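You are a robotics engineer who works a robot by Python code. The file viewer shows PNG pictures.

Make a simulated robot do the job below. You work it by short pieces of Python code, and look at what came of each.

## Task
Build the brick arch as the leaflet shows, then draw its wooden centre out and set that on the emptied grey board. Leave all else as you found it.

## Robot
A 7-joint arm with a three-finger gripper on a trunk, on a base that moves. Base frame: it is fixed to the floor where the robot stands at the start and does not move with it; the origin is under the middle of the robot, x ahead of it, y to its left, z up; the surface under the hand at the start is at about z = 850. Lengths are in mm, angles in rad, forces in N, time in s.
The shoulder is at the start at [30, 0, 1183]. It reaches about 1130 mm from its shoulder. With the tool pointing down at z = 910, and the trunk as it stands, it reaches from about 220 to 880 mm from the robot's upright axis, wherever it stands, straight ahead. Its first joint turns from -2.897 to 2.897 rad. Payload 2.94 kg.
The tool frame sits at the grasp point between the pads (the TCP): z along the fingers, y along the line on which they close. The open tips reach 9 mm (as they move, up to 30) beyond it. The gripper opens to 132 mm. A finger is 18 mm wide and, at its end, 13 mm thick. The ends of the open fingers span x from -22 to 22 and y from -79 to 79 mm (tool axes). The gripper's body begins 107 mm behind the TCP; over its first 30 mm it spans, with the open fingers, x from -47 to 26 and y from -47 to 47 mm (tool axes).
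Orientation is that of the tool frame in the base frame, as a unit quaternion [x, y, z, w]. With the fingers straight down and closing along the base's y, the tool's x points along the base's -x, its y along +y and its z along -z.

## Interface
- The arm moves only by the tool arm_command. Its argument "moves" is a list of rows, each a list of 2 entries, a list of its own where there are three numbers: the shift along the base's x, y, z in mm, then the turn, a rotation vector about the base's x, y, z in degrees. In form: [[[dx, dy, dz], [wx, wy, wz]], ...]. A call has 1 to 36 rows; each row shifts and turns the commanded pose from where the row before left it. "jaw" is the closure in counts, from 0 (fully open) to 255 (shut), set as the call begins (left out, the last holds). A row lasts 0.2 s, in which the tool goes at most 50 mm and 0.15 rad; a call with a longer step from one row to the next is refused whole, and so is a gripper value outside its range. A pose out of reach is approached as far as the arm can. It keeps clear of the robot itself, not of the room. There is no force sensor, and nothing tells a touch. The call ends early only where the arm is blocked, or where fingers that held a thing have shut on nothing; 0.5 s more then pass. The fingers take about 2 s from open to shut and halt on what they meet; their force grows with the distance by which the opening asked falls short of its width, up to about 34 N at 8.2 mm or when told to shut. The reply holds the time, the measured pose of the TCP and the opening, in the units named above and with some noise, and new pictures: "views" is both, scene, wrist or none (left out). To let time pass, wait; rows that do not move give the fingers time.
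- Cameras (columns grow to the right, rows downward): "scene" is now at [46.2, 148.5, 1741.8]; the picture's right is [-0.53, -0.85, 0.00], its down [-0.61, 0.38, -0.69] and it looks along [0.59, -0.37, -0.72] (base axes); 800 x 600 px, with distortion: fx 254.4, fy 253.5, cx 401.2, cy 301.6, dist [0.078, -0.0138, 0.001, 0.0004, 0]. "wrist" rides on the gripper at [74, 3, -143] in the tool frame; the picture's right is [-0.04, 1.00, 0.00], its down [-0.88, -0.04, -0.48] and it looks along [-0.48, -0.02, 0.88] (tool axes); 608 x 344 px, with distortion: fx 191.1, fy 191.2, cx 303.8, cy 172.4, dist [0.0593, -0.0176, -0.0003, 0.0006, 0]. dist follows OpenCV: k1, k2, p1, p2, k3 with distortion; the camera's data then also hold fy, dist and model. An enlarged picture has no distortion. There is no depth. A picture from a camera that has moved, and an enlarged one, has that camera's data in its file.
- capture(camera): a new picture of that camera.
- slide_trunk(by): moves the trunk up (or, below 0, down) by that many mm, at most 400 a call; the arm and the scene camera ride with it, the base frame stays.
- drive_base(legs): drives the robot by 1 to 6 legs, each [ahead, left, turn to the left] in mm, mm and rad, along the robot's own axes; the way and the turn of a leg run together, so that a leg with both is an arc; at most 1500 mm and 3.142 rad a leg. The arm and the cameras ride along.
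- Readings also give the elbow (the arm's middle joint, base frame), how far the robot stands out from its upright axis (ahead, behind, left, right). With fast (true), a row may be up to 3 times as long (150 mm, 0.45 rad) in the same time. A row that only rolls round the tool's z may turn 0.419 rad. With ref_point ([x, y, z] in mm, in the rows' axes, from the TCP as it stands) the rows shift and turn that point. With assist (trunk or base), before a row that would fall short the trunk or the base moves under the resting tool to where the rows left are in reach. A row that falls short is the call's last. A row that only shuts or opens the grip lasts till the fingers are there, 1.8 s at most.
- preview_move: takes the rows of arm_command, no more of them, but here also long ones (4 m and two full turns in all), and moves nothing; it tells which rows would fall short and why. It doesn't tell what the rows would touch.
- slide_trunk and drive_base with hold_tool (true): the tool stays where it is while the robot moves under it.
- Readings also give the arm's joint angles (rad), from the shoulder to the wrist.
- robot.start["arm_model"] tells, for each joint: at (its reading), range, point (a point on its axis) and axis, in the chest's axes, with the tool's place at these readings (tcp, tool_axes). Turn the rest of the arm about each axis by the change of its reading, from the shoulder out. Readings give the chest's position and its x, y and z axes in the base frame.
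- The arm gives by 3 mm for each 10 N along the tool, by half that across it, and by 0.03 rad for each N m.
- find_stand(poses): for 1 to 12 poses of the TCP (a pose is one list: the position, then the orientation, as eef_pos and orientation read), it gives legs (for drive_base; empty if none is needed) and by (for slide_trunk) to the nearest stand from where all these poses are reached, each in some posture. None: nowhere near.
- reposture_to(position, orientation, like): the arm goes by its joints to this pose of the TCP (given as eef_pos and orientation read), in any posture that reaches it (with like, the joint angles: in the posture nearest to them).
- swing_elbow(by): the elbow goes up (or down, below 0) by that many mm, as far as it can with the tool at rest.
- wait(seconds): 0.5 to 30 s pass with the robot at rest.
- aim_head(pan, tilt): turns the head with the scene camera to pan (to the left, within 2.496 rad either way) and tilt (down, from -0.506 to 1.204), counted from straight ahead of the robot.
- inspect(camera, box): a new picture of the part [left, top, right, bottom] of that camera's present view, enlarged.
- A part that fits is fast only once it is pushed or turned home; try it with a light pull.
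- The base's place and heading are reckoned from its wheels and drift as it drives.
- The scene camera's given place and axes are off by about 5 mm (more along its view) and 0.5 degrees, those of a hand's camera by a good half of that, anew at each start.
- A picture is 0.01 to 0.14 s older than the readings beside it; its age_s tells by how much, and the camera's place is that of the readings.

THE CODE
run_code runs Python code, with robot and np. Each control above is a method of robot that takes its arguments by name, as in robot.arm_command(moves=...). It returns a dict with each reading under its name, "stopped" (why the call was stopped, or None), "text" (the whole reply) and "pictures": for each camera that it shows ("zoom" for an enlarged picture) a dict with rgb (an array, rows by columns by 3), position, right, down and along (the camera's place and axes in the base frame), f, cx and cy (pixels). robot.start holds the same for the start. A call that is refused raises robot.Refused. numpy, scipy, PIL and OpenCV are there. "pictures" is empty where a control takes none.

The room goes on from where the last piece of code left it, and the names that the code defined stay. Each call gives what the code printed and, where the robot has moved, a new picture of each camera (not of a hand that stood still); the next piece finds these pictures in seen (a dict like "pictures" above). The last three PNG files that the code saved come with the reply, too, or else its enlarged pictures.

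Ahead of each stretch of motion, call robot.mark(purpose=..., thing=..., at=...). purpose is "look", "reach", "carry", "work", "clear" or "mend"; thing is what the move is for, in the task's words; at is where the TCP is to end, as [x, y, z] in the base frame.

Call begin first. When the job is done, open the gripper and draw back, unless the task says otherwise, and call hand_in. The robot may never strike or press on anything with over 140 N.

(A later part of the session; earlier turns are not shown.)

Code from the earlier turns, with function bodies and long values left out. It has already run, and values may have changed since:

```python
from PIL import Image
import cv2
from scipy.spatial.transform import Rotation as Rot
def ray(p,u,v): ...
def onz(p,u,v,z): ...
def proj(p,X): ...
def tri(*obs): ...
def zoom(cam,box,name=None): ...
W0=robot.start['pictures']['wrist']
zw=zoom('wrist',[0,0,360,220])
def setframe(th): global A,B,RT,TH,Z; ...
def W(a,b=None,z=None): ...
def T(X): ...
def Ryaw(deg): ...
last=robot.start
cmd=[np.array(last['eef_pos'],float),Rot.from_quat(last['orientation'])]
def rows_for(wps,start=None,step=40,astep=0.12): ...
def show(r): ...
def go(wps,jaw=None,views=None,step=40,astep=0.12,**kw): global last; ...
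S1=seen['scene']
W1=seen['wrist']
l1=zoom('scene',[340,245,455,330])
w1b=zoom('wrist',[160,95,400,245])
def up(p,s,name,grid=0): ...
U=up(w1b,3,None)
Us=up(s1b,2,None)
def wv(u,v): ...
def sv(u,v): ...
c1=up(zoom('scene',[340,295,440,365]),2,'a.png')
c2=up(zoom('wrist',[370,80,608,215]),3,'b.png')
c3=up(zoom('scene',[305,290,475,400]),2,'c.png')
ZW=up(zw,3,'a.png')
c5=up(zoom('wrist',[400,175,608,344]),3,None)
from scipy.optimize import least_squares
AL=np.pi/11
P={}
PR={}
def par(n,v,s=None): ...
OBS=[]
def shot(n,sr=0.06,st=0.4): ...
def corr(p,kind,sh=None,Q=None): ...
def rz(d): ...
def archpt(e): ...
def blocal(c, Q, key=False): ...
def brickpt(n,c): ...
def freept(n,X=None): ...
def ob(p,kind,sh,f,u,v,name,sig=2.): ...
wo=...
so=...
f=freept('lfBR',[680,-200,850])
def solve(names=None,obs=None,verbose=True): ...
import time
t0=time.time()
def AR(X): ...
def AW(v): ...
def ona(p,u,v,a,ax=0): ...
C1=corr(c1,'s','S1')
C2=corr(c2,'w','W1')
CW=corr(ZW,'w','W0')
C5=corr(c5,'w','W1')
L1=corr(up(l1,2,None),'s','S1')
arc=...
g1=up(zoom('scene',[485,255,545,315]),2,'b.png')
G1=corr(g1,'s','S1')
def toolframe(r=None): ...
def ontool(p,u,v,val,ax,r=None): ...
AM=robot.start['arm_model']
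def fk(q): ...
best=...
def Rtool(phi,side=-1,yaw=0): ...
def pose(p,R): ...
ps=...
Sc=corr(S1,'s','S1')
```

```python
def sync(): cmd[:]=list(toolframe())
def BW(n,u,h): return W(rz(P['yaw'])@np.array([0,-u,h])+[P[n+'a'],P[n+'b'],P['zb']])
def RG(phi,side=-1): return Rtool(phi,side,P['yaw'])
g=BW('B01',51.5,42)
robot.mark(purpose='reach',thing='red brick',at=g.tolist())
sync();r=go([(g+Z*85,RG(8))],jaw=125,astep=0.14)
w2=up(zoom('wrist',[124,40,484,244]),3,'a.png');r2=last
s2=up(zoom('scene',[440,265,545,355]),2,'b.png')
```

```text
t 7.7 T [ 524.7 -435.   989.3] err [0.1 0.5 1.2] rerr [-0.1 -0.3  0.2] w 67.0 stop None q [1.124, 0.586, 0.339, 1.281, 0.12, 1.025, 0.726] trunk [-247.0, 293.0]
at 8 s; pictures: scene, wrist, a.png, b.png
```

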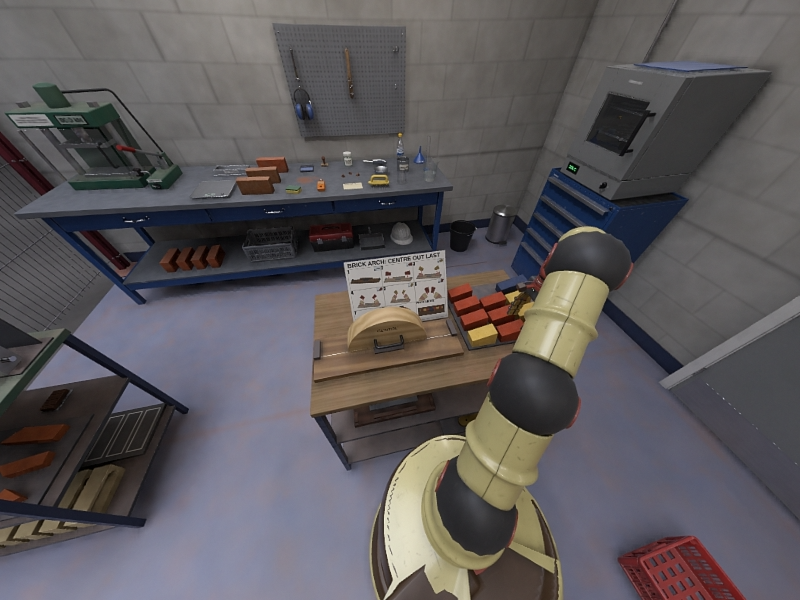

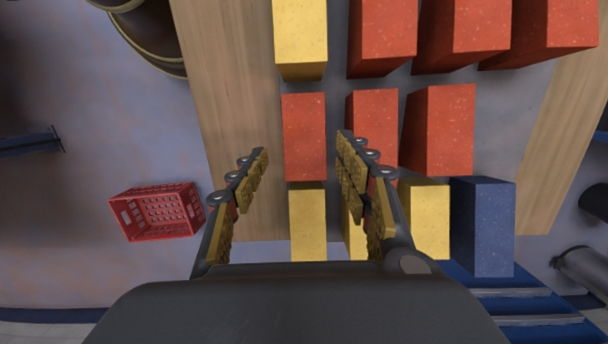

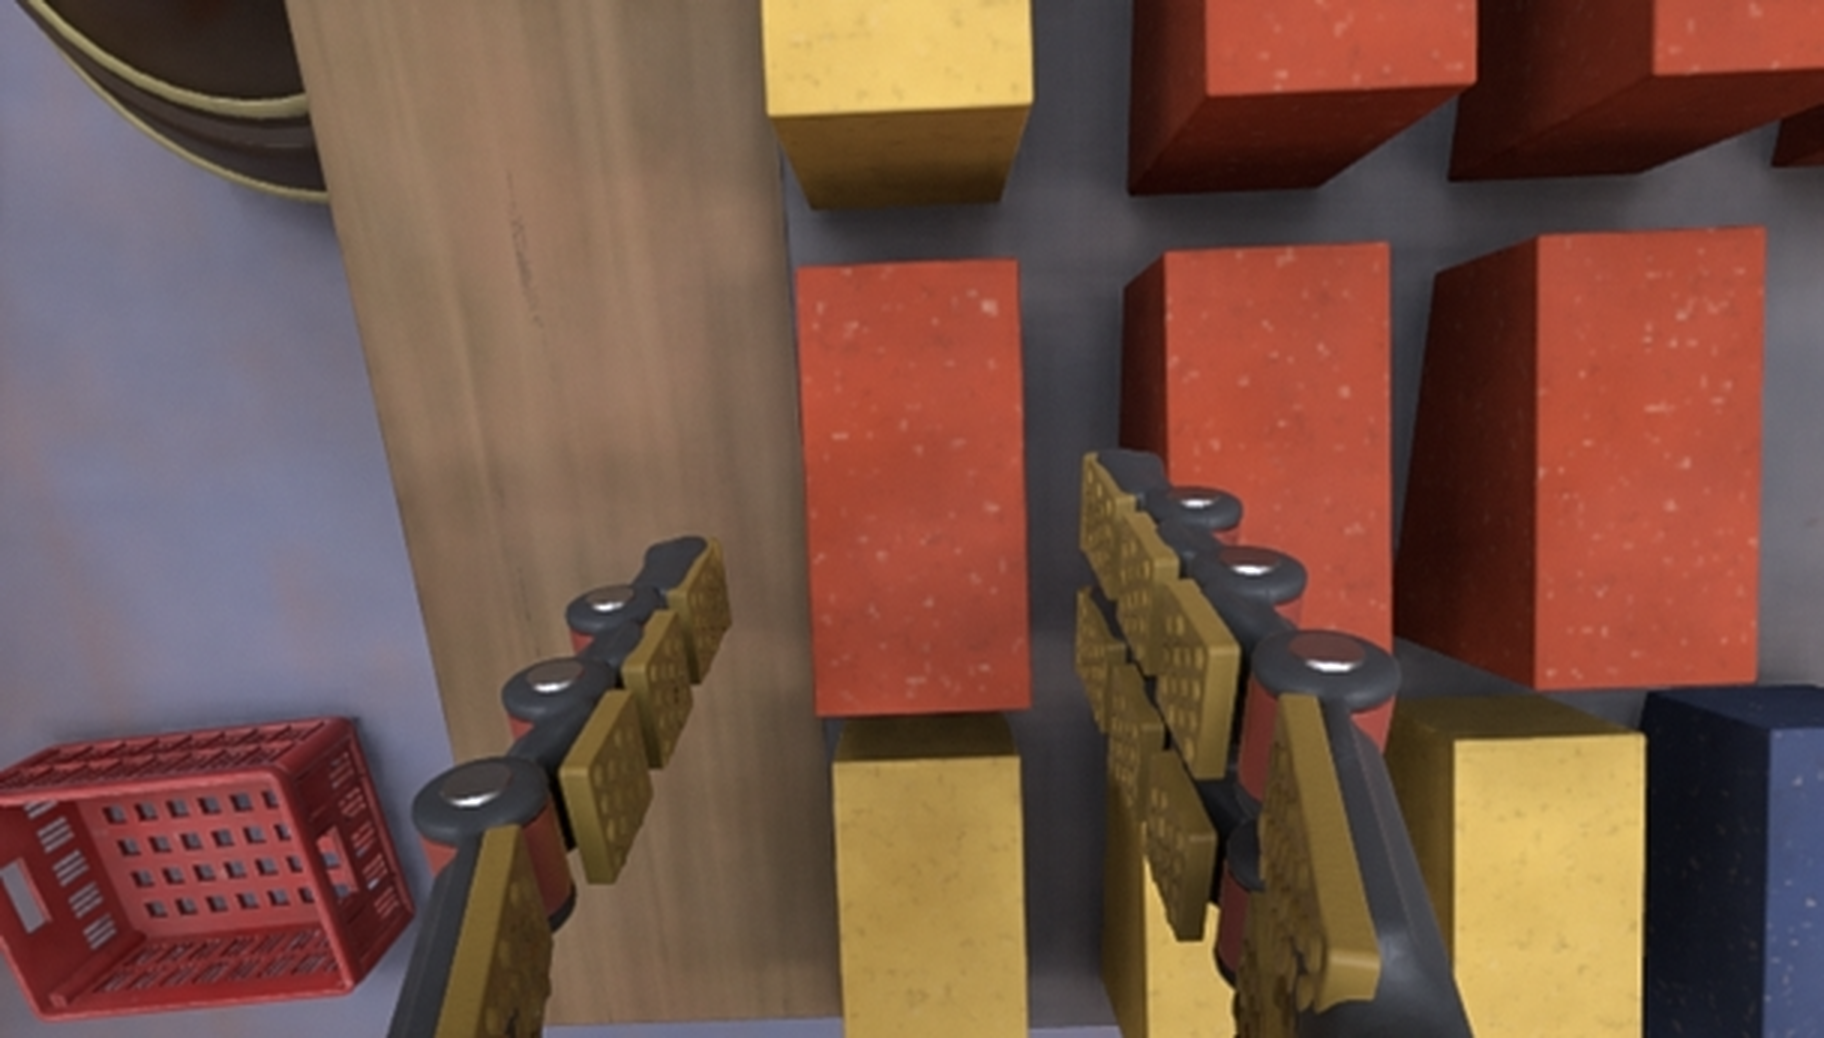

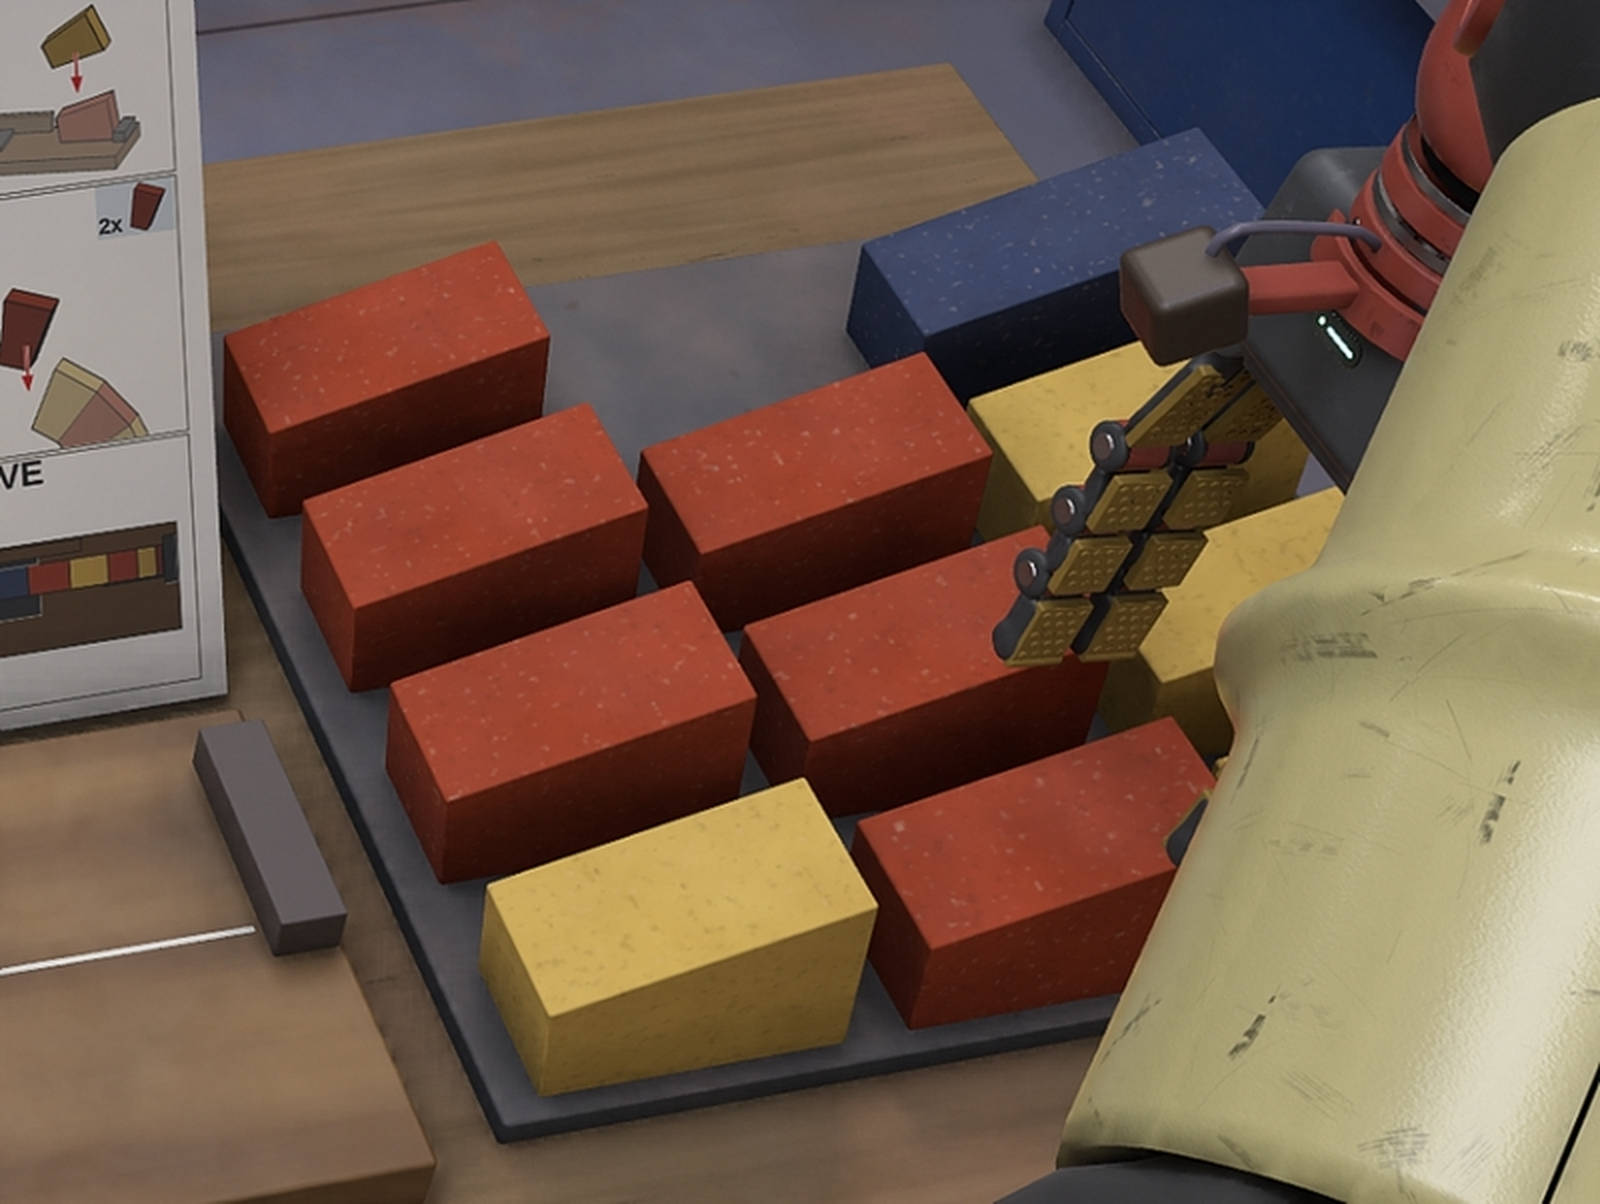

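```python
def toolpt(e,r):
    co=compile(e,'e','eval');p0,R=toolframe(r);M=R.as_matrix()
    return lambda Q: p0+M@np.array(eval(co,{},Q),float)
for n,d in {'B00':dict(ftw=(768,116),btw=(1032,103),fbw=(812,209),bbw=(1000,201)),'B01':dict(ftn=(796,267),btn=(1018,259),ftw=(817,716),btw=(1031,708)),'B02':dict(ftn=(833,762),btn=(1019,755)),
 'B10':dict(ftw=(1207,96),btw=(1476,83),fbw=(1128,195),bbw=(1318,186)),'B11':dict(ftn=(1165,252),btn=(1389,242),fbn=(1124,288)),'B20':dict(ftw=(1653,75),fbw=(1450,181),bbw=(1641,172)),'B21':dict(ftn=(1537,236),btn=(1765,227),ftw=(1534,689),btw=(1756,682),fbn=(1435,275)),
 'B22':dict(ftn=(1454,740),btn=(1645,734)),'B32':dict(ftn=(1770,729),fbn=(1646,691)),'B30':dict(fbw=(1772,167))}.items():
    for c,(u,v) in d.items(): ob(w2,'w','W2',brickpt(n,c),u,v,n+c)
for n,d in {'B00':dict(fbn=(540,1096),fbw=(843,1043),ftn=(551,1016),ftw=(878,906),btn=(488,885),btw=(804,778)),'B01':dict(btw=(1171,716),ftn=(931,950)),'B30':dict(btw=(496,240),btn=(225,338),fbn=(269,518)),'B21':dict(btw=(922,352),ftw=(992,452)),'B32':dict(btw=(1197,127),btn=(863,241),ftn=(925,336),bbn=(847,329))}.items():
    for c,(u,v) in d.items(): ob(s2,'s','S2',brickpt(n,c),u,v,n+c)
par('fx',22.5,0.7);par('fd',13,0.5);par('px',21.5,.7);par('jy',11.5,3);par('tz',29,2);par('j2',-75,10);par('j3',-48,10);par('j4',-23,10);par('tz0',9,0.7)
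for e,uv in {'fx,33.5+jy,tz+j2':(1327,653),'fx,33.5+jy,tz+j3':(1248,562),'fx,33.5+jy,tz+j4':(1196,497),'fx-fd,-33.5-jy,tz+j2':(476,784),'fx-fd,-33.5-jy,tz+j3':(554,676),'fx-fd,-33.5-jy,tz+j4':(610,599),'px,33.5,tz':(1084,455),'px-fd,-33.5,tz':(720,540)}.items(): ob(w2,'w','W2',toolpt(e,r2),*uv,e,3)
for e,uv in {'fx,33.5+jy,tz+j2':(1104,443),'fx,33.5+jy,tz+j3':(1064,510),'fx,33.5+jy,tz+j4':(1026,573),'px,33.5,tz':(1008,665),'-px,33.5,tz':(1136,657)}.items(): ob(s2,'s','S2',toolpt(e,r2),*uv,e,3)
r1=dict(eef_pos=[342.4,-520.5,1132.1],orientation=[0.176,0.984,-0.002,0.001])
for e,uv in {'fx,66+jy,tz0+j2':(828,817),'fx,66+jy,tz0+j3':(548,625),'fx,66+jy,tz0+j4':(362,502)}.items(): ob(c2,'w','W1',toolpt(e,r1),*uv,e,8)
for e,uv in {'fx,66+jy,tz0+j2':(702,687),'fx,66+jy,tz0+j3':(654,805),'fx,66+jy,tz0+j4':(608,921)}.items(): ob(g1,'s','S1',toolpt(e,r1),*uv,e,4)
solve()
e,R=toolframe(r2);print(R.inv().apply(w2['position']-e),[R.inv().apply(w2[k]).round(4).tolist() for k in('right','down','along')])
for i in range(4):
    r=robot.capture(camera='wrist');print(r['eef_pos'],r['orientation'],r['pictures']['wrist']['position'],r['pictures']['wrist']['along'].tolist(),r['t'])
```

```text
rms 0.5442946015842988
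[('W0', 'pf,-pw,0', [-4.3, -1.2])]
sr0=-0.10±0.08, st0=2.62±1.66, wr0=0.16±0.07, wt0=3.88±0.43, sr1=0.16±0.09, st1=2.61±1.42, wr1=-0.14±0.06, wt1=2.12±0.70, sr2=-0.45±0.08, st2=2.64±1.50, wr2=-0.09±0.07, wt2=-0.18±1.04, a0=572.71±0.78, b0=72.09±0.64, zp=870.84±1.14, yaw=0.03±0.09, li=162.25±0.45, lo=261.86±0.60, pf=-91.51±0.46, pb=86.23±0.89, pw=286.66±0.47, si=264.93±0.51, so=285.68±0.58, sf=-11.17±0.51, sb=67.94±0.64, sh=16.67±0.60, plw=58.58±0.46, plf=-31.59±0.50, plh=6.67±0.78, cf=-12.00±30.00, cb=68.00±30.00, r0=155.31±0.82, L=100.19±0.18, D=49.41±0.14, LK=125.18±0.47, zb=859.85±1.11, zt=848.77±1.35, B00a=527.65±0.34, B00b=-258.94±0.41, B00y=-0.05±0.15, B01a=527.57±0.27, B01b=-380.98±0.41, B01y=0.03±0.17, B02a=527.53±0.33, B02b=-502.82±0.53, B02y=-0.20±0.24, B10a=609.66±0.43, B10b=-258.98±0.44, B10y=0.10±0.18, B11a=609.69±0.35, B11b=-381.00±0.46, B11y=0.16±0.21, B12a=609.65±0.48, B12b=-503.21±0.61, B12y=-0.14±0.34, B20a=691.89±0.54, B20b=-258.89±0.51, B20y=0.05±0.21, B21a=691.76±0.47, B21b=-381.19±0.52, B21y=0.05±0.20, B22a=691.84±0.51, B22b=-503.23±0.65, B22y=0.08±0.32, B30a=773.64±0.70, B30b=-259.04±0.58, B30y=0.14±0.26, B32a=773.82±0.65, B32b=-503.28±0.73, B32y=0.04±0.26, W1r0=-0.01±0.05, W1t0=-0.29±0.37, W1r1=-0.05±0.05, W1t1=0.68±0.49, W1r2=-0.04±0.05, W1t2=0.84±0.44, S1r0=-0.01±0.05, S1t0=0.03±0.39, S1r1=0.00±0.04, S1t1=0.04±0.39, S1r2=-0.02±0.05, S1t2=0.08±0.39, W0r0=0.00±0.06, W0t0=0.07±0.40, W0r1=0.01±0.05, W0t1=0.20±0.41, W0r2=0.00±0.05, W0t2=-0.26±0.40, lfBR0=681.01±0.87, lfBR1=-221.16±0.72, lfBR2=851.95±1.40, W2r0=0.01±0.06, W2t0=0.34±0.38, W2r1=0.03±0.06, W2t1=-1.06±0.55, W2r2=0.03±0.05, W2t2=-0.37±0.40, S2r0=0.00±0.05, S2t0=-0.00±0.39, S2r1=0.00±0.04, S2t1=-0.02±0.39, S2r2=0.01±0.05, S2t2=-0.07±0.39, fx=22.76±0.38, fd=13.15±0.30, px=21.64±0.39, jy=13.04±0.37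, tz=28.98±0.91, j2=-80.44±0.92, j3=-54.12±0.99, j4=-27.71±1.08, tz0=9.13±0.64
[  72.9    1.3 -143.2] [[-0.0417, 0.9991, 0.0001], [-0.8797, -0.0365, -0.4742], [-0.4737, -0.0198, 0.8805]]
Traceback (most recent call last):
  File "code11", line 20, in <module>
    r=robot.capture(camera='wrist');print(r['eef_pos'],r['orientation'],r['pictures']['wrist']['position'],r['pictures']['wrist']['along'].tolist(),r['t'])
                                          ~^^^^^^^^^^^
KeyError: 'eef_pos'
at 8 s; pictures: none, as the robot has not moved
```

```python
print(w2['position'],w2['along'].tolist(),seen['wrist']['position'],seen['wrist']['along'].tolist())
for i in range(5):
    r=robot.capture(camera='wrist');p=r['pictures']['wrist'];print(p['position'],p['along'].tolist(),p['right'].tolist())
print(r['text'],r.keys())
for rr,p in [(robot.start,W0),(robot.start,zw),(r1,W1),(r1,w1b),(r1,c2),(r2,w2),(r2,p)]:
    e,R=toolframe(rr);print(R.inv().apply(p['position']-e),[R.inv().apply(p[k]).round(4).tolist() for k in('right','along')])
print(r2['eef_pos'],r2['orientation'])
```

```text
[ 362.6 -538.9 1141.1] [-0.1322, -0.3228, -0.9372] [ 362.6 -538.9 1141.1] [-0.1322, -0.3228, -0.9372]
[ 362.6 -538.9 1141.1] [-0.1322, -0.3228, -0.9372] [0.9252, -0.3795, 0.0002]
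[ 362.6 -538.9 1141.1] [-0.1322, -0.3228, -0.9372] [0.9252, -0.3795, 0.0002]
[ 362.6 -538.9 1141.1] [-0.1322, -0.3228, -0.9372] [0.9252, -0.3795, 0.0002]
[ 362.6 -538.9 1141.1] [-0.1322, -0.3228, -0.9372] [0.9252, -0.3795, 0.0002]
[ 362.6 -538.9 1141.1] [-0.1322, -0.3228, -0.9372] [0.9252, -0.3795, 0.0002]
taken dict_keys(['stopped', 'text', 'taken', 'pictures'])
[  74.5    4.1 -143.6] [[-0.043, 0.9991, 0.0016], [-0.4755, -0.0219, 0.8795]]
[  74.5    4.1 -143.6] [[-0.043, 0.9991, 0.0016], [-0.4755, -0.0219, 0.8795]]
[  75.9    2.  -143.8] [[-0.0423, 0.9991, -0.0015], [-0.4775, -0.0189, 0.8784]]
[  75.9    2.  -143.8] [[-0.0423, 0.9991, -0.0015], [-0.4775, -0.0189, 0.8784]]
[  75.9    2.  -143.8] [[-0.0423, 0.9991, -0.0015], [-0.4775, -0.0189, 0.8784]]
[  72.9    1.3 -143.2] [[-0.0417, 0.9991, 0.0001], [-0.4737, -0.0198, 0.8805]]
[  72.9    1.3 -143.2] [[-0.0417, 0.9991, 0.0001], [-0.4737, -0.0198, 0.8805]]
[344.3, -588.2, 989.3] [0.817, 0.573, 0.058, -0.037]
at 8 s; pictures: none, as the robot has not moved
```

```python
r=robot.preview_move(moves=[[[0,0,-1],[0,0,0]]]);print(r)
for i in range(3):
    r=robot.wait(seconds=0.5);p=robot.capture(camera='wrist')['pictures']['wrist'];print(r['eef_pos'],r['orientation'],r['width'],r['chest position'],r['chest axes'][2],r['robot x, y, heading'],r['joint angles'],p['position'],p['along'].tolist())
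```

```text
{'stopped': None, 'text': 'every row is in reach', 'every row is in reach': '', 'pictures': {}}
[344.8, -588.3, 989.4] [0.817, 0.573, 0.058, -0.037] 67.0 [3.3, -4.3, 1181.3] [0.0029, -0.004, 1.0] [1.4, -1.0, 0.002] [1.124, 0.588, 0.339, 1.281, 0.12, 1.025, 0.726] [ 363.1 -539.  1141.2] [-0.1323, -0.3227, -0.9372]
[344.8, -588.3, 989.3] [0.817, 0.573, 0.058, -0.037] 67.0 [3.4, -4.3, 1181.3] [0.0029, -0.004, 1.0] [1.4, -1.0, 0.002] [1.124, 0.588, 0.339, 1.281, 0.12, 1.026, 0.726] [ 361.9 -539.5 1140. ] [-0.1334, -0.3228, -0.9371]
[344.8, -588.3, 989.3] [0.817, 0.573, 0.058, -0.037] 67.0 [3.4, -4.3, 1181.3] [0.0029, -0.004, 1.0] [1.4, -1.0, 0.002] [1.124, 0.588, 0.339, 1.281, 0.12, 1.026, 0.726] [ 361.9 -539.5 1140. ] [-0.1334, -0.3229, -0.937]
at 9 s; pictures: scene, wrist
```

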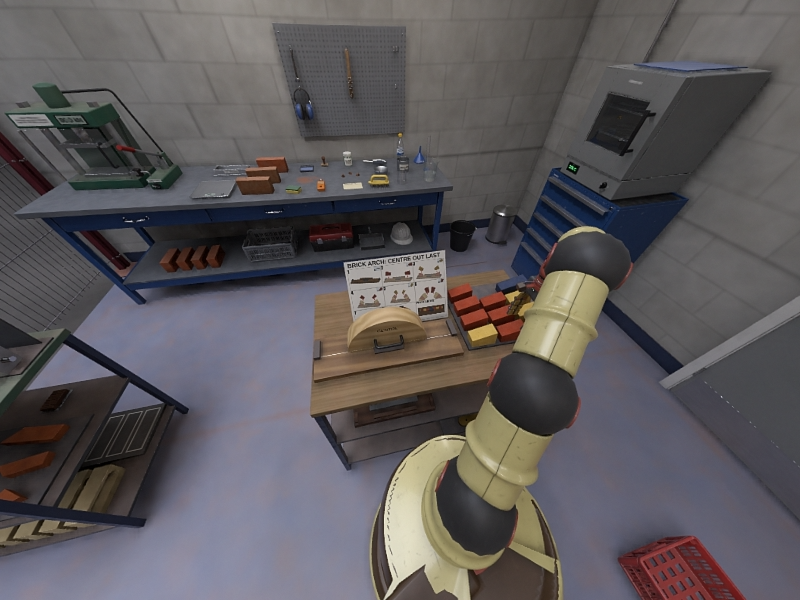

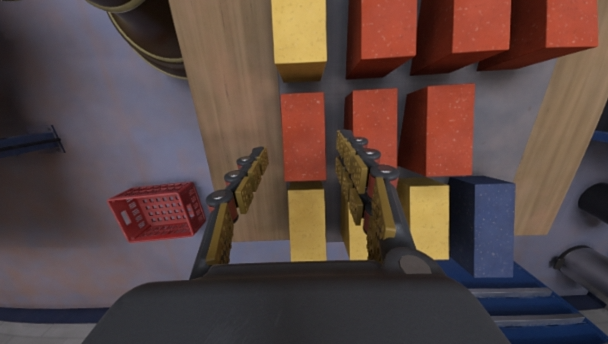

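```python
MC=np.array([[-0.0423,0.9991,0],[0,0,0],[-0.4755,-0.0202,0.8795]]);MC[1]=np.cross(MC[2],MC[0]);MC=Rot.from_matrix(MC.T).as_matrix();TC=np.array([74,3,-143.])
def tie(p,r):
    e,R=toolframe(r);p['position']=e+R.apply(TC);p['right'],p['down'],p['along']=(R.as_matrix()@MC).T;return p
for p,rr in [(ZW,robot.start),(U,r1),(c2,r1),(c5,r1),(w2,r2)]: tie(p,rr)
for i in range(3):
    for s_ in('S1','S2'): PR[f'{s_}t{i}']=(0,1.2);PR[f'{s_}r{i}']=(0,0.12)
    for s_ in('W0','W1','W2'): PR[f'{s_}t{i}']=(0,0.3)
    PR[f'wt{i}']=(0,3)
solve()
EDG=[('fbn','fbw'),('fbw','ftw'),('ftw','ftn'),('ftn','fbn'),('bbn','bbw'),('bbw','btw'),('btw','btn'),('btn','bbn'),('fbn','bbn'),('fbw','bbw'),('ftw','btw'),('ftn','btn')]
CN=['fbn','fbw','ftw','ftn','bbn','bbw','btw','btn']
def overlay(p,segs,name,col=(0,255,255)):
    im=np.ascontiguousarray(p['rgb']).copy()
    for a,b in segs:
        n=max(3,int(np.linalg.norm(a-b)/3));X=np.linspace(a,b,n);X=X[(X-p['position'])@p['along']>20]
        if len(X):
            for u,v in proj(p,X):
                if abs(u)<1e4 and abs(v)<1e4: cv2.circle(im,(int(round(u*16)),int(round(v*16))),20,col,-1,cv2.LINE_AA,4)
    Image.fromarray(im).save(name)
```

```text
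rms 0.5378732771555957
[('W0', 'pf,-pw,0', [-4.2, -1.3])]
sr0=-0.10±0.11, st0=2.08±1.74, wr0=0.11±0.07, wt0=2.94±0.34, sr1=0.23±0.11, st1=2.44±1.62, wr1=-0.20±0.06, wt1=1.79±0.58, sr2=-0.41±0.11, st2=5.21±1.68, wr2=-0.05±0.07, wt2=-0.37±0.97, a0=573.04±0.71, b0=70.81±0.56, zp=870.97±1.11, yaw=-0.02±0.08, li=161.84±0.44, lo=261.21±0.58, pf=-91.32±0.46, pb=86.00±0.88, pw=285.89±0.43, si=264.26±0.49, so=284.94±0.55, sf=-11.16±0.50, sb=67.76±0.63, sh=16.67±0.60, plw=58.47±0.45, plf=-31.50±0.49, plh=6.58±0.77, cf=-12.00±30.00, cb=68.00±30.00, r0=155.36±0.81, L=100.00±0.17, D=49.30±0.14, LK=124.90±0.47, zb=860.02±1.07, zt=849.01±1.33, B00a=527.82±0.32, B00b=-259.24±0.37, B00y=-0.11±0.15, B01a=527.61±0.27, B01b=-381.10±0.37, B01y=-0.02±0.17, B02a=527.45±0.33, B02b=-502.85±0.48, B02y=-0.21±0.24, B10a=609.63±0.40, B10b=-259.40±0.41, B10y=0.06±0.18, B11a=609.56±0.34, B11b=-381.19±0.41, B11y=0.14±0.21, B12a=609.46±0.47, B12b=-503.26±0.55, B12y=-0.16±0.33, B20a=691.66±0.51, B20b=-259.42±0.47, B20y=0.00±0.21, B21a=691.45±0.46, B21b=-381.48±0.47, B21y=0.06±0.20, B22a=691.53±0.50, B22b=-503.35±0.59, B22y=0.04±0.32, B30a=773.17±0.66, B30b=-259.67±0.54, B30y=0.11±0.26, B32a=773.32±0.63, B32b=-503.50±0.66, B32y=0.00±0.26, W1r0=-0.03±0.05, W1t0=0.05±0.27, W1r1=-0.01±0.05, W1t1=0.12±0.27, W1r2=-0.02±0.05, W1t2=0.09±0.26, S1r0=-0.00±0.09, S1t0=0.16±1.06, S1r1=0.01±0.09, S1t1=0.29±1.07, S1r2=-0.03±0.09, S1t2=0.48±1.07, W0r0=0.01±0.06, W0t0=0.02±0.30, W0r1=-0.01±0.05, W0t1=0.09±0.30, W0r2=0.00±0.05, W0t2=-0.17±0.30, lfBR0=680.85±0.86, lfBR1=-221.83±0.70, lfBR2=852.11±1.37, W2r0=0.02±0.06, W2t0=-0.04±0.27, W2r1=0.01±0.05, W2t1=-0.19±0.28, W2r2=0.01±0.05, W2t2=0.08±0.27, S2r0=-0.01±0.09, S2t0=0.03±1.07, S2r1=0.01±0.09, S2t1=-0.08±1.08, S2r2=0.00±0.09, S2t2=-0.36±1.07, fx=22.61±0.37, fd=13.03±0.29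, px=21.66±0.38, jy=13.22±0.35, tz=29.05±0.85, j2=-80.01±0.91, j3=-53.72±0.97, j4=-27.37±1.06, tz0=9.05±0.64
at 9 s; pictures: none, as the robot has not moved
```

```python
def hold(jaw,n=1):
    global last
    last=robot.arm_command(moves=[[[0,0,0],[0,0,0]]]*n,jaw=int(jaw));show(last);return last
def wz(box=[124,40,484,244],s=3,name=None): return tie(up(zoom('wrist',box),s,name),last)
def bricksegs(n): return [(brickpt(n,a)(P),brickpt(n,b)(P)) for a,b in EDG]
last=r
g=BW('B01',52,42)
robot.mark(purpose='reach',thing='red brick',at=g.tolist())
sync();r=go([(g+Z*60,RG(8),25),(g+Z*10,RG(8),25),(g,RG(8),10)],jaw=135)
r=hold(255);r3=last
w3=wz([104,0,504,226]);overlay(corr(w3,'w'),bricksegs('B01')+bricksegs('B11'),'a.png')
s3=up(zoom('scene',[470,295,545,355]),2,'b.png')
```

```text
t 10.9 T [ 525.2 -433.3  902. ] err [-2.4 -0.2 -0. ] rerr [0.  0.3 0.2] w 62.2 stop None q [1.117, 0.688, 0.389, 1.255, 0.124, 0.909, 0.719] trunk [-247.0, 293.0]
t 12.2 T [ 525.6 -433.6  902.1] err [-2.  -0.5  0.1] rerr [-0.   0.4  0.2] w 49.7 stop None q [1.117, 0.689, 0.387, 1.253, 0.124, 0.913, 0.721] trunk [-247.0, 293.0]
at 12 s; pictures: scene, wrist, a.png, b.png
```

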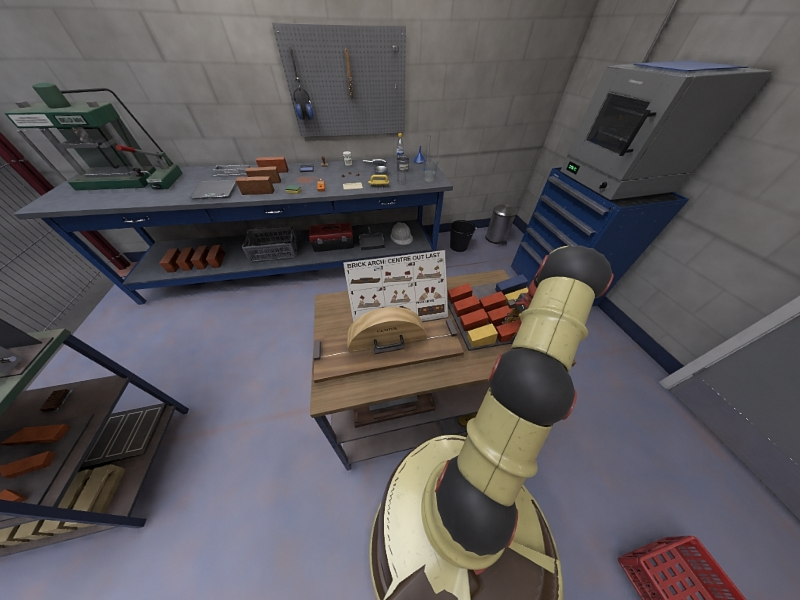

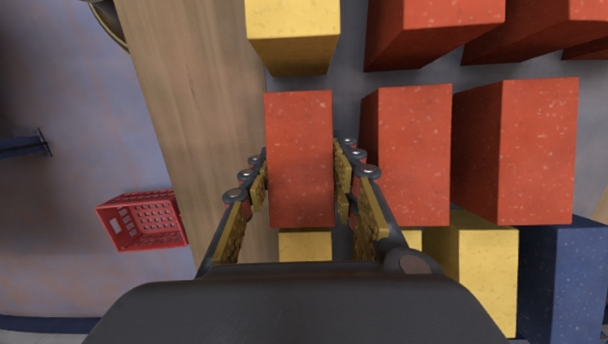

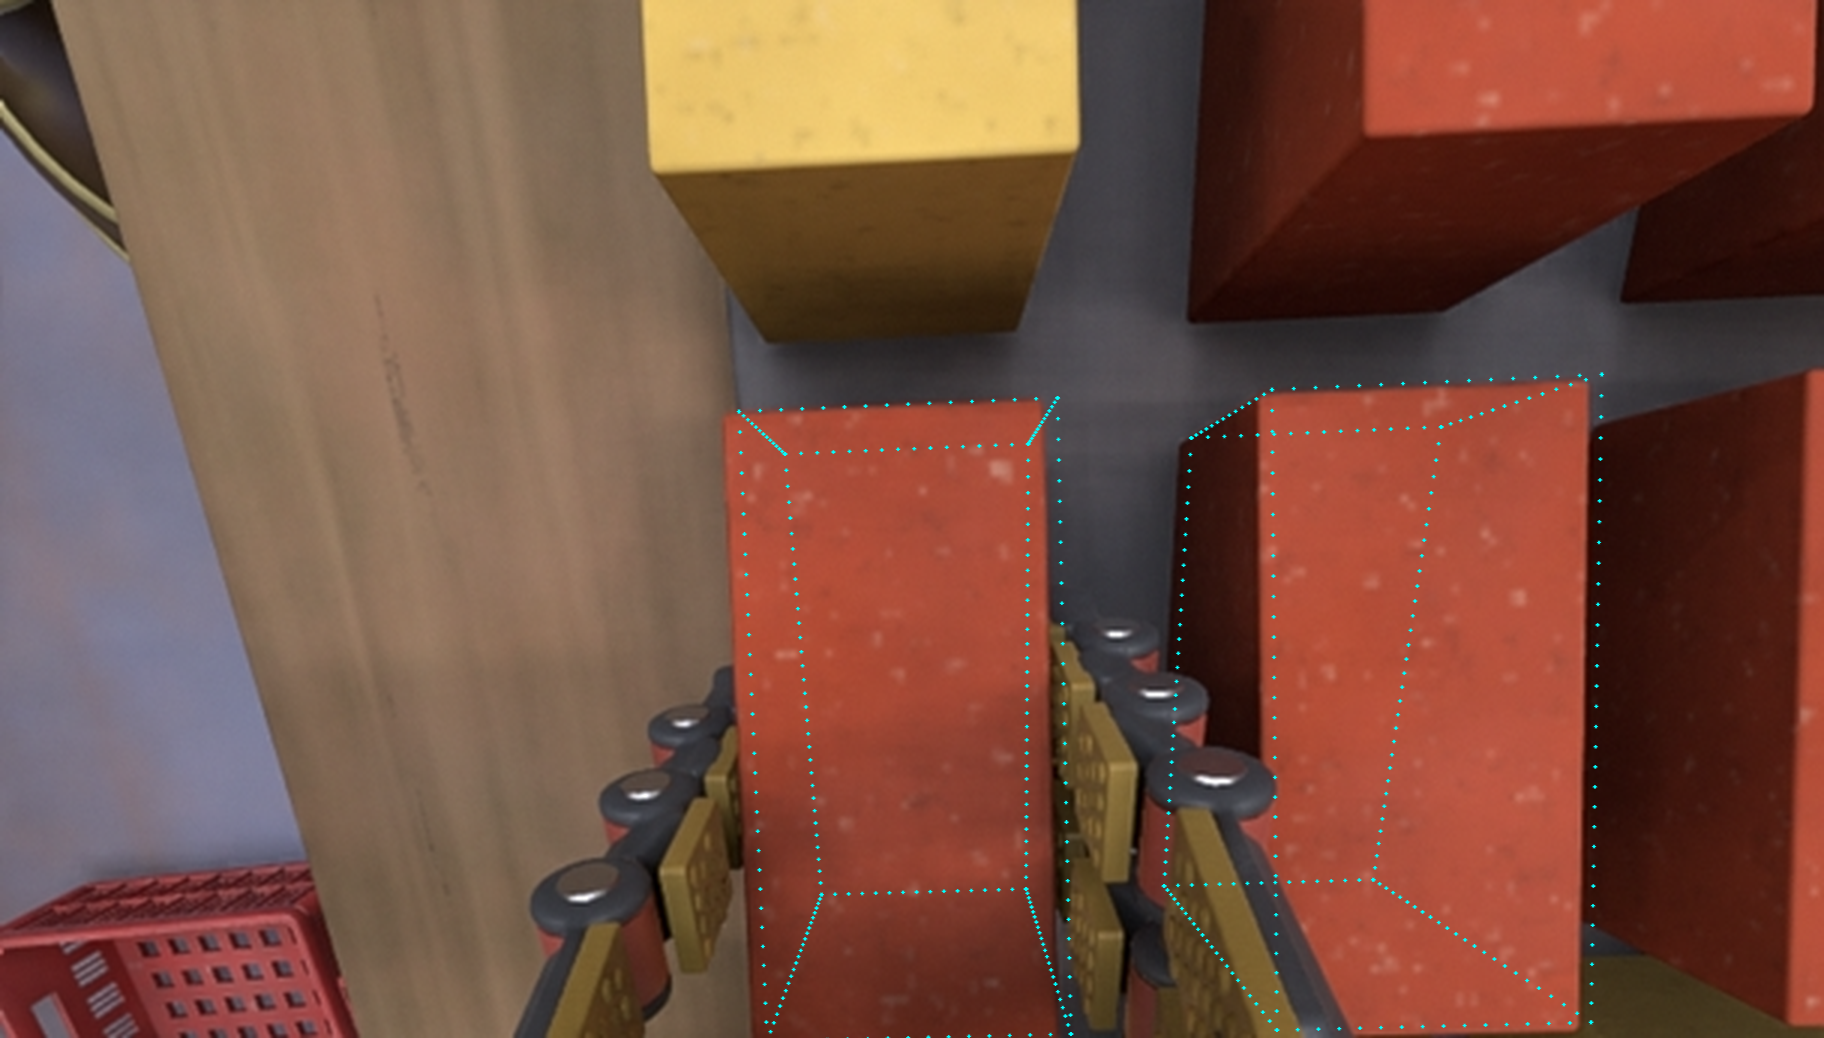

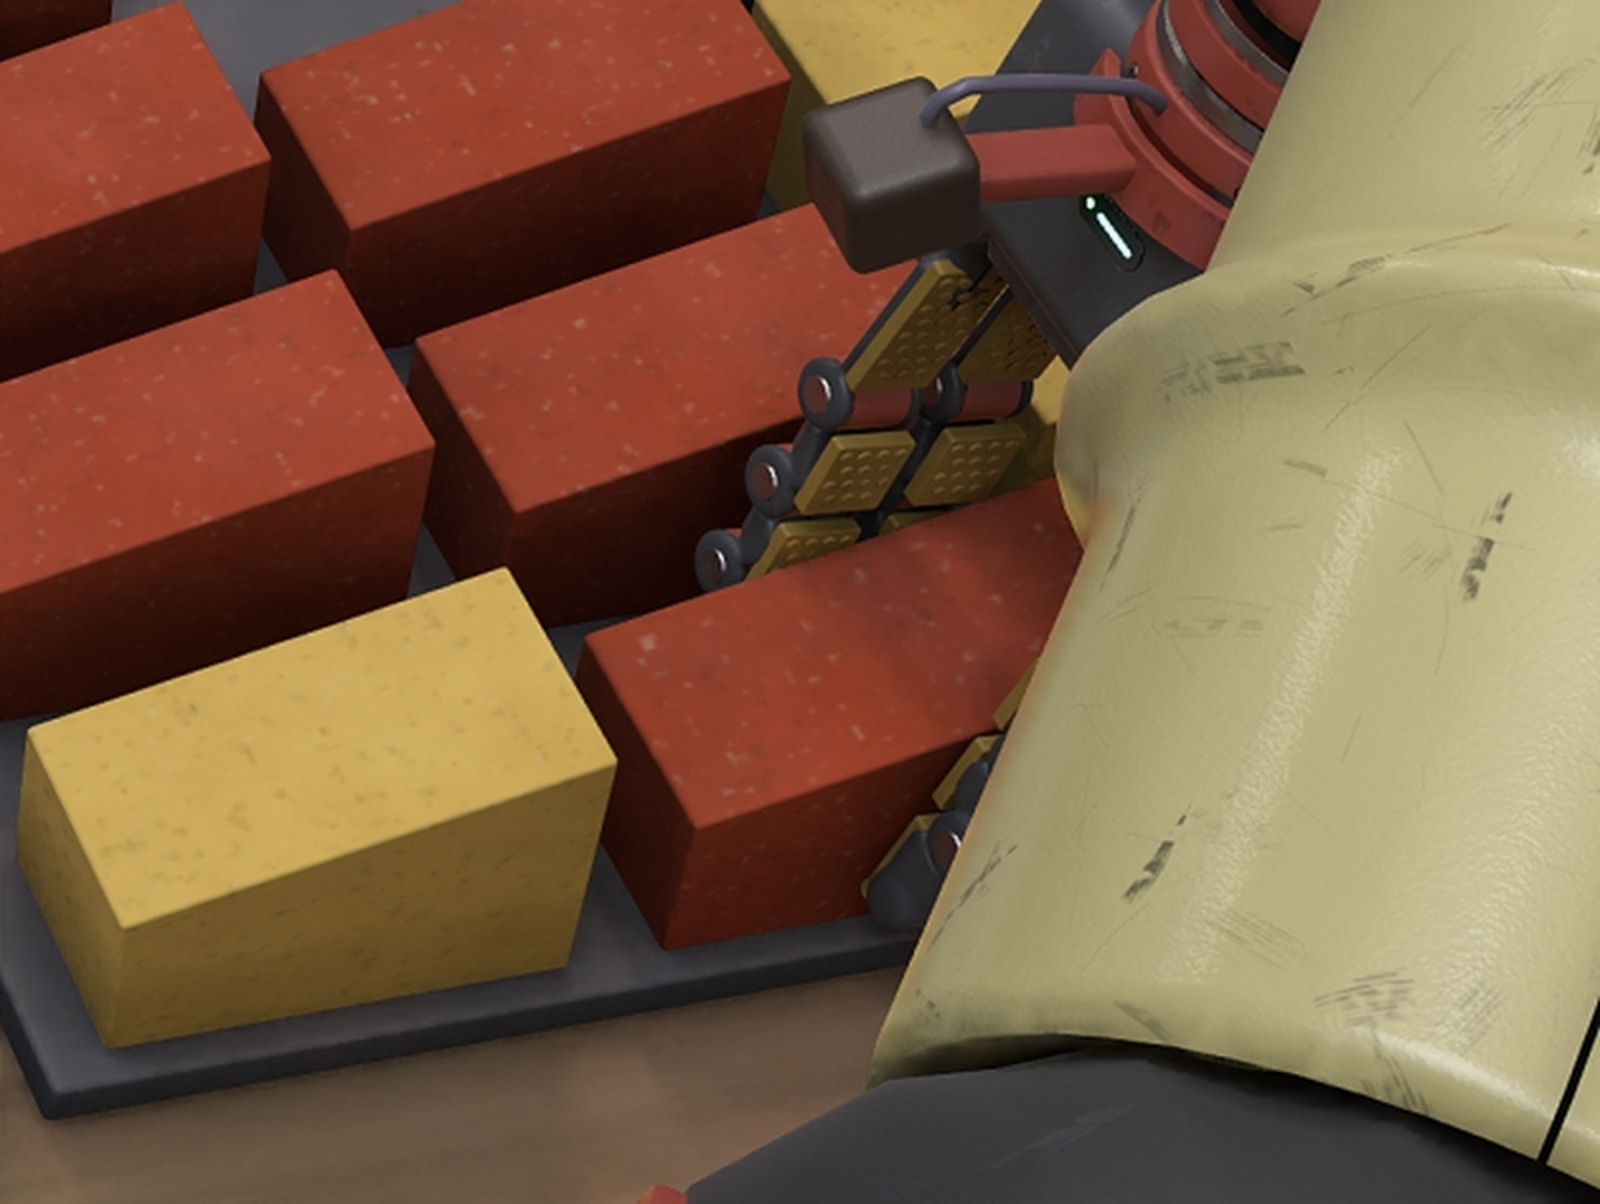

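```python
from scipy.spatial import ConvexHull
from scipy.ndimage import map_coordinates,gaussian_filter
def H(R=None,t=(0,0,0)):
    M=np.eye(4)
    if R is not None:M[:3,:3]=R.as_matrix() if isinstance(R,Rot) else R
    M[:3,3]=t;return M
def ap(M,X): return np.asarray(X,float)@M[:3,:3].T+M[:3,3]
inv=np.linalg.inv
def HA(): return H(RT@rz(P['yaw']),W(P['a0'],P['b0'],P['zp']))
def rx(d): return Rot.from_euler('x',d,degrees=True).as_matrix()
def box(x0,x1,y0,y1,z0,z1):
    V=np.array([[x,y,z] for x in(x0,x1) for y in(y0,y1) for z in(z0,z1)],float)
    return dict(V=V,E=[(V[i],V[j]) for i in range(8) for j in range(i) if bin(i^j).count('1')==1])
def brick(key=False):
    d={c:blocal(c,P,key) for c in CN};return dict(V=np.array(list(d.values())),E=[(d[a],d[b]) for a,b in EDG])
def xf(M,o): return dict(o,V=None if o['V'] is None else ap(M,o['V']),E=[(ap(M,a),ap(M,b)) for a,b in o['E']])
RC=158.
def centre():
    an=np.linspace(np.arcsin(11.5/RC),np.pi-np.arcsin(11.5/RC),61)
    F=np.c_[0*an-6.3,RC*np.cos(an),RC*np.sin(an)];Bk=F+[68.6,0,0]
    return dict(V=np.r_[F,Bk],E=[(X[i],X[i+1]) for X in(F,Bk) for i in range(60)])
def fixed():
    pl=box(P['pf'],P['pb'],-P['pw'],P['pw'],-22,0);pl['E']=[e for e in pl['E'] if e[0][2]==0 and e[1][2]==0 and not(e[0][0]>0 and e[1][0]>0)]
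    return [pl,box(P['sf'],P['sb'],P['si'],P['so'],0,P['sh']),box(P['sf'],P['sb'],-P['so'],-P['si'],0,P['sh']),dict(box(-50,-6,-57,57,53,68),E=[]),dict(box(-6.3,62,-150,150,0,12),E=[]),
      dict(V=None,ridge=True,E=[(np.array([0,s*(P['li']+2),.1]),np.array([0,s*(P['lo']-2),.1])) for s in(1,-1)])]
def hand(w):
    h=w/2
    return [dict(b,E=[]) for b in(box(-25,26,h+.8,h+25,-110,32),box(-12,13,-h-25,-h-.8,-110,32),box(-47,30,-50,50,-200,-104))]
onboard={f'B{i}{j}':H(None,[P['B11a']-P['a0']+82*(i-1),P['B11b']-P['b0']-122*(j-1),P['zb']-P['zp']]) for i in range(4) for j in range(3) if (i,j)!=(3,1)}
placed={}
def world(ex=()): return fixed()+[centre()]+[xf(M,brick(n in('B32','K'))) for n,M in list(onboard.items())+list(placed.items()) if n not in ex]
def samples(objs,occ,o,ds=4):
    X=[];D=[];K=[]
    for ob_ in objs:
        for a,b in ob_['E']:
            L=np.linalg.norm(b-a);n=max(1,int(L/ds))
            for t in (np.arange(n)+.5)/n: X.append(a+(b-a)*t);D.append((b-a)/L);K.append(ob_.get('ridge',False))
    X=np.array(X);D=np.array(D);K=np.array(K);vis=np.ones(len(X),bool)
    for ob_ in list(objs)+list(occ):
        if ob_['V'] is None: continue
        eq=ConvexHull(ob_['V']).equations;n=eq[:,:3];d0=n@o+eq[:,3]+0.02;dd=(X-o)@n.T
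        with np.errstate(all='ignore'): t=-d0/dd
        t0=np.where(dd<0,t,-np.inf).max(1).clip(0,None);t1=np.where(dd>0,t,np.inf).min(1).clip(None,1)
        vis&=~(t1>t0)
    return X[vis],D[vis],K[vis]
def campose(p): return H(np.stack([p['right'],p['down'],p['along']],1),p['position'])
def pj(p,C,X):
    c=ap(inv(C),X);return np.c_[p['f']*c[:,0]/c[:,2]+p['cx'],p['f']*c[:,1]/c[:,2]+p['cy']],c[:,2]
def efit(views,objs,piv,sr=(1,1,1),st=(3,3,3),rng=(4,2.5,1.5,1,1),Rf=np.eye(3)):
    # views: (picture, camera pose, occluders). Finds the small motion of objs about piv.
    piv=np.array(piv,float);x=np.zeros(6);sg=np.r_[sr,st]
    def M(x): R=Rot.from_rotvec(Rf@np.radians(x[:3])).as_matrix();return H(R,piv-R@piv+Rf@x[3:])
    ims=[gaussian_filter(np.sqrt(v[0]['rgb'].astype(float)/255)*255,(.7,.7,0)) for v in views]
    for rg in rng:
        dat=[]
        for (p,C,occ),im in zip(views,ims):
            Mx=M(x);X,D,K=samples([xf(Mx,o) for o in objs],occ,C[:3,3])
            if not len(X): continue
            uv,z=pj(p,C,X);ok=(z>40)&(uv[:,0]>6)&(uv[:,1]>6)&(uv[:,0]<im.shape[1]-7)&(uv[:,1]<im.shape[0]-7)
            X,D,K,uv,z=X[ok],D[ok],K[ok],uv[ok],z[ok]
            if not len(X): continue
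            t=pj(p,C,X+D)[0]-uv;t/=np.linalg.norm(t,axis=1)[:,None];n=np.c_[-t[:,1],t[:,0]]
            sc=p['f']/z;R_=np.maximum(rg*sc,1.5);s=np.linspace(-1,1,41)[None]*R_[:,None]
            def smp(off):
                q=uv[:,None]+n[:,None]*(s+off)[...,None];return np.stack([map_coordinates(im[...,c],[q[...,1],q[...,0]],order=1,mode='nearest') for c in range(3)],-1)
            g=np.linalg.norm(smp(.8)-smp(-.8),axis=-1);w_=(1.6*sc+1)[:,None]
            g[K]=((smp(.5*sc[:,None])+smp(-.5*sc[:,None])+smp(0))/3-(smp(w_)+smp(-w_))/2).sum(-1)[K]
            i=(g*np.exp(-.5*(s/R_[:,None]/1.3)**2)).argmax(1);ar=np.arange(len(i));gm=g[ar,i]
            ok=(gm>6)&(i>0)&(i<40);dat.append((p,C,ap(inv(Mx),X[ok]),(uv+n*s[ar,i][:,None])[ok],n[ok],(np.minimum(gm/20,1)/np.maximum(.8*sc,1.))[ok]))
        def res(x): return np.concatenate([((pj(p,C,ap(M(x),X))[0]-q)*n).sum(1)*w for p,C,X,q,n,w in dat])
        for it in range(3):
            w=1/np.sqrt(1+(res(x)/(0.35*rg*(2 if it==0 else 1)))**2)
            x=least_squares(lambda x:np.r_[res(x)*w,x/sg],x).x
    e=res(x);print('  fit n',len(e),'med',np.median(np.abs(e)).round(2),'rot',x[:3].round(2).tolist(),'t',x[3:].round(1))
    return M(x)
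def draw(p,C,objs,occ,name,s=2):
    q=up(p,s,None);im=np.ascontiguousarray(q['rgb']);X,_,_=samples(objs,occ,C[:3,3],5);uv,z=pj(q,C,X)
    for u,v in uv[z>30]:
        if abs(u)<1e4 and abs(v)<1e4: cv2.circle(im,(int(u*16),int(v*16)),16,(0,255,255),-1,cv2.LINE_AA,4)
    Image.fromarray(im).save(name)
def HTC(): return H(MC,TC)@H(Rot.from_rotvec(np.radians([P[f'wr{i}'] for i in range(3)])),[P[f'wt{i}'] for i in range(3)])
def HT(r=None): e,R=toolframe(r);return inv(HA())@H(R,e)
def desc(M): return f"t {M[:3,3]} r {np.degrees(Rot.from_matrix(M[:3,:3]).as_rotvec()).round(2).tolist()}"
inhand=None;iskey=False
def look(name='a.png',rng=(4,2.5,1.5,1,1)):
    global inhand,Ttrue,pics
    pics=[zoom('wrist',[60,0,548,276]),zoom('wrist',[170,20,440,172]),zoom('wrist',[170,120,440,272])]
    hd=hand(last['width']);Tm=HT();occ=list(hd)
    print('cam reported - tied',(inv(HA())@campose(pics[0]))[:3,3]-ap(Tm,TC))
    if inhand is not None:
        d=efit([(p,HTC(),hd) for p in pics],[xf(inhand,brick(iskey))],[0,0,10],sr=(.5,2,.5),st=(2,2,1.5),rng=rng);inhand=d@inhand;occ.append(xf(inhand,brick(iskey)))
    oc=[xf(Tm,o) for o in occ]
    d=efit([(p,Tm@HTC(),oc) for p in pics],world(),Tm[:3,3],sr=(.3,.3,.3),st=(2,2,2),rng=rng)
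    Ttrue=inv(d)@Tm;print('true-reading',Ttrue[:3,3]-Tm[:3,3])
    if name: draw(pics[0],Ttrue@HTC(),world()+[xf(Ttrue,o) for o in occ],[],name)
inhand=inv(HT())@onboard.pop('B01')
look();print(desc(Ttrue@inhand),desc(inhand))
```

```text
cam reported - tied [-0.3  0.2 -1.1]
  fit n 165 med 0.12 rot [-0.01, -0.01, -0.11] t [ 0.  -2.1 -1.2]
  fit n 540 med 0.19 rot [-0.23, 0.03, 0.13] t [-1.7 -1.2 -0.2]
true-reading [1.7 1.2 0.2]
t [ -45.8 -450.8   -9.3] r [0.22, -0.05, -0.03] t [46.   0.1 47.7] r [122.86, 122.99, 8.13]
at 12 s; pictures: a.png
```

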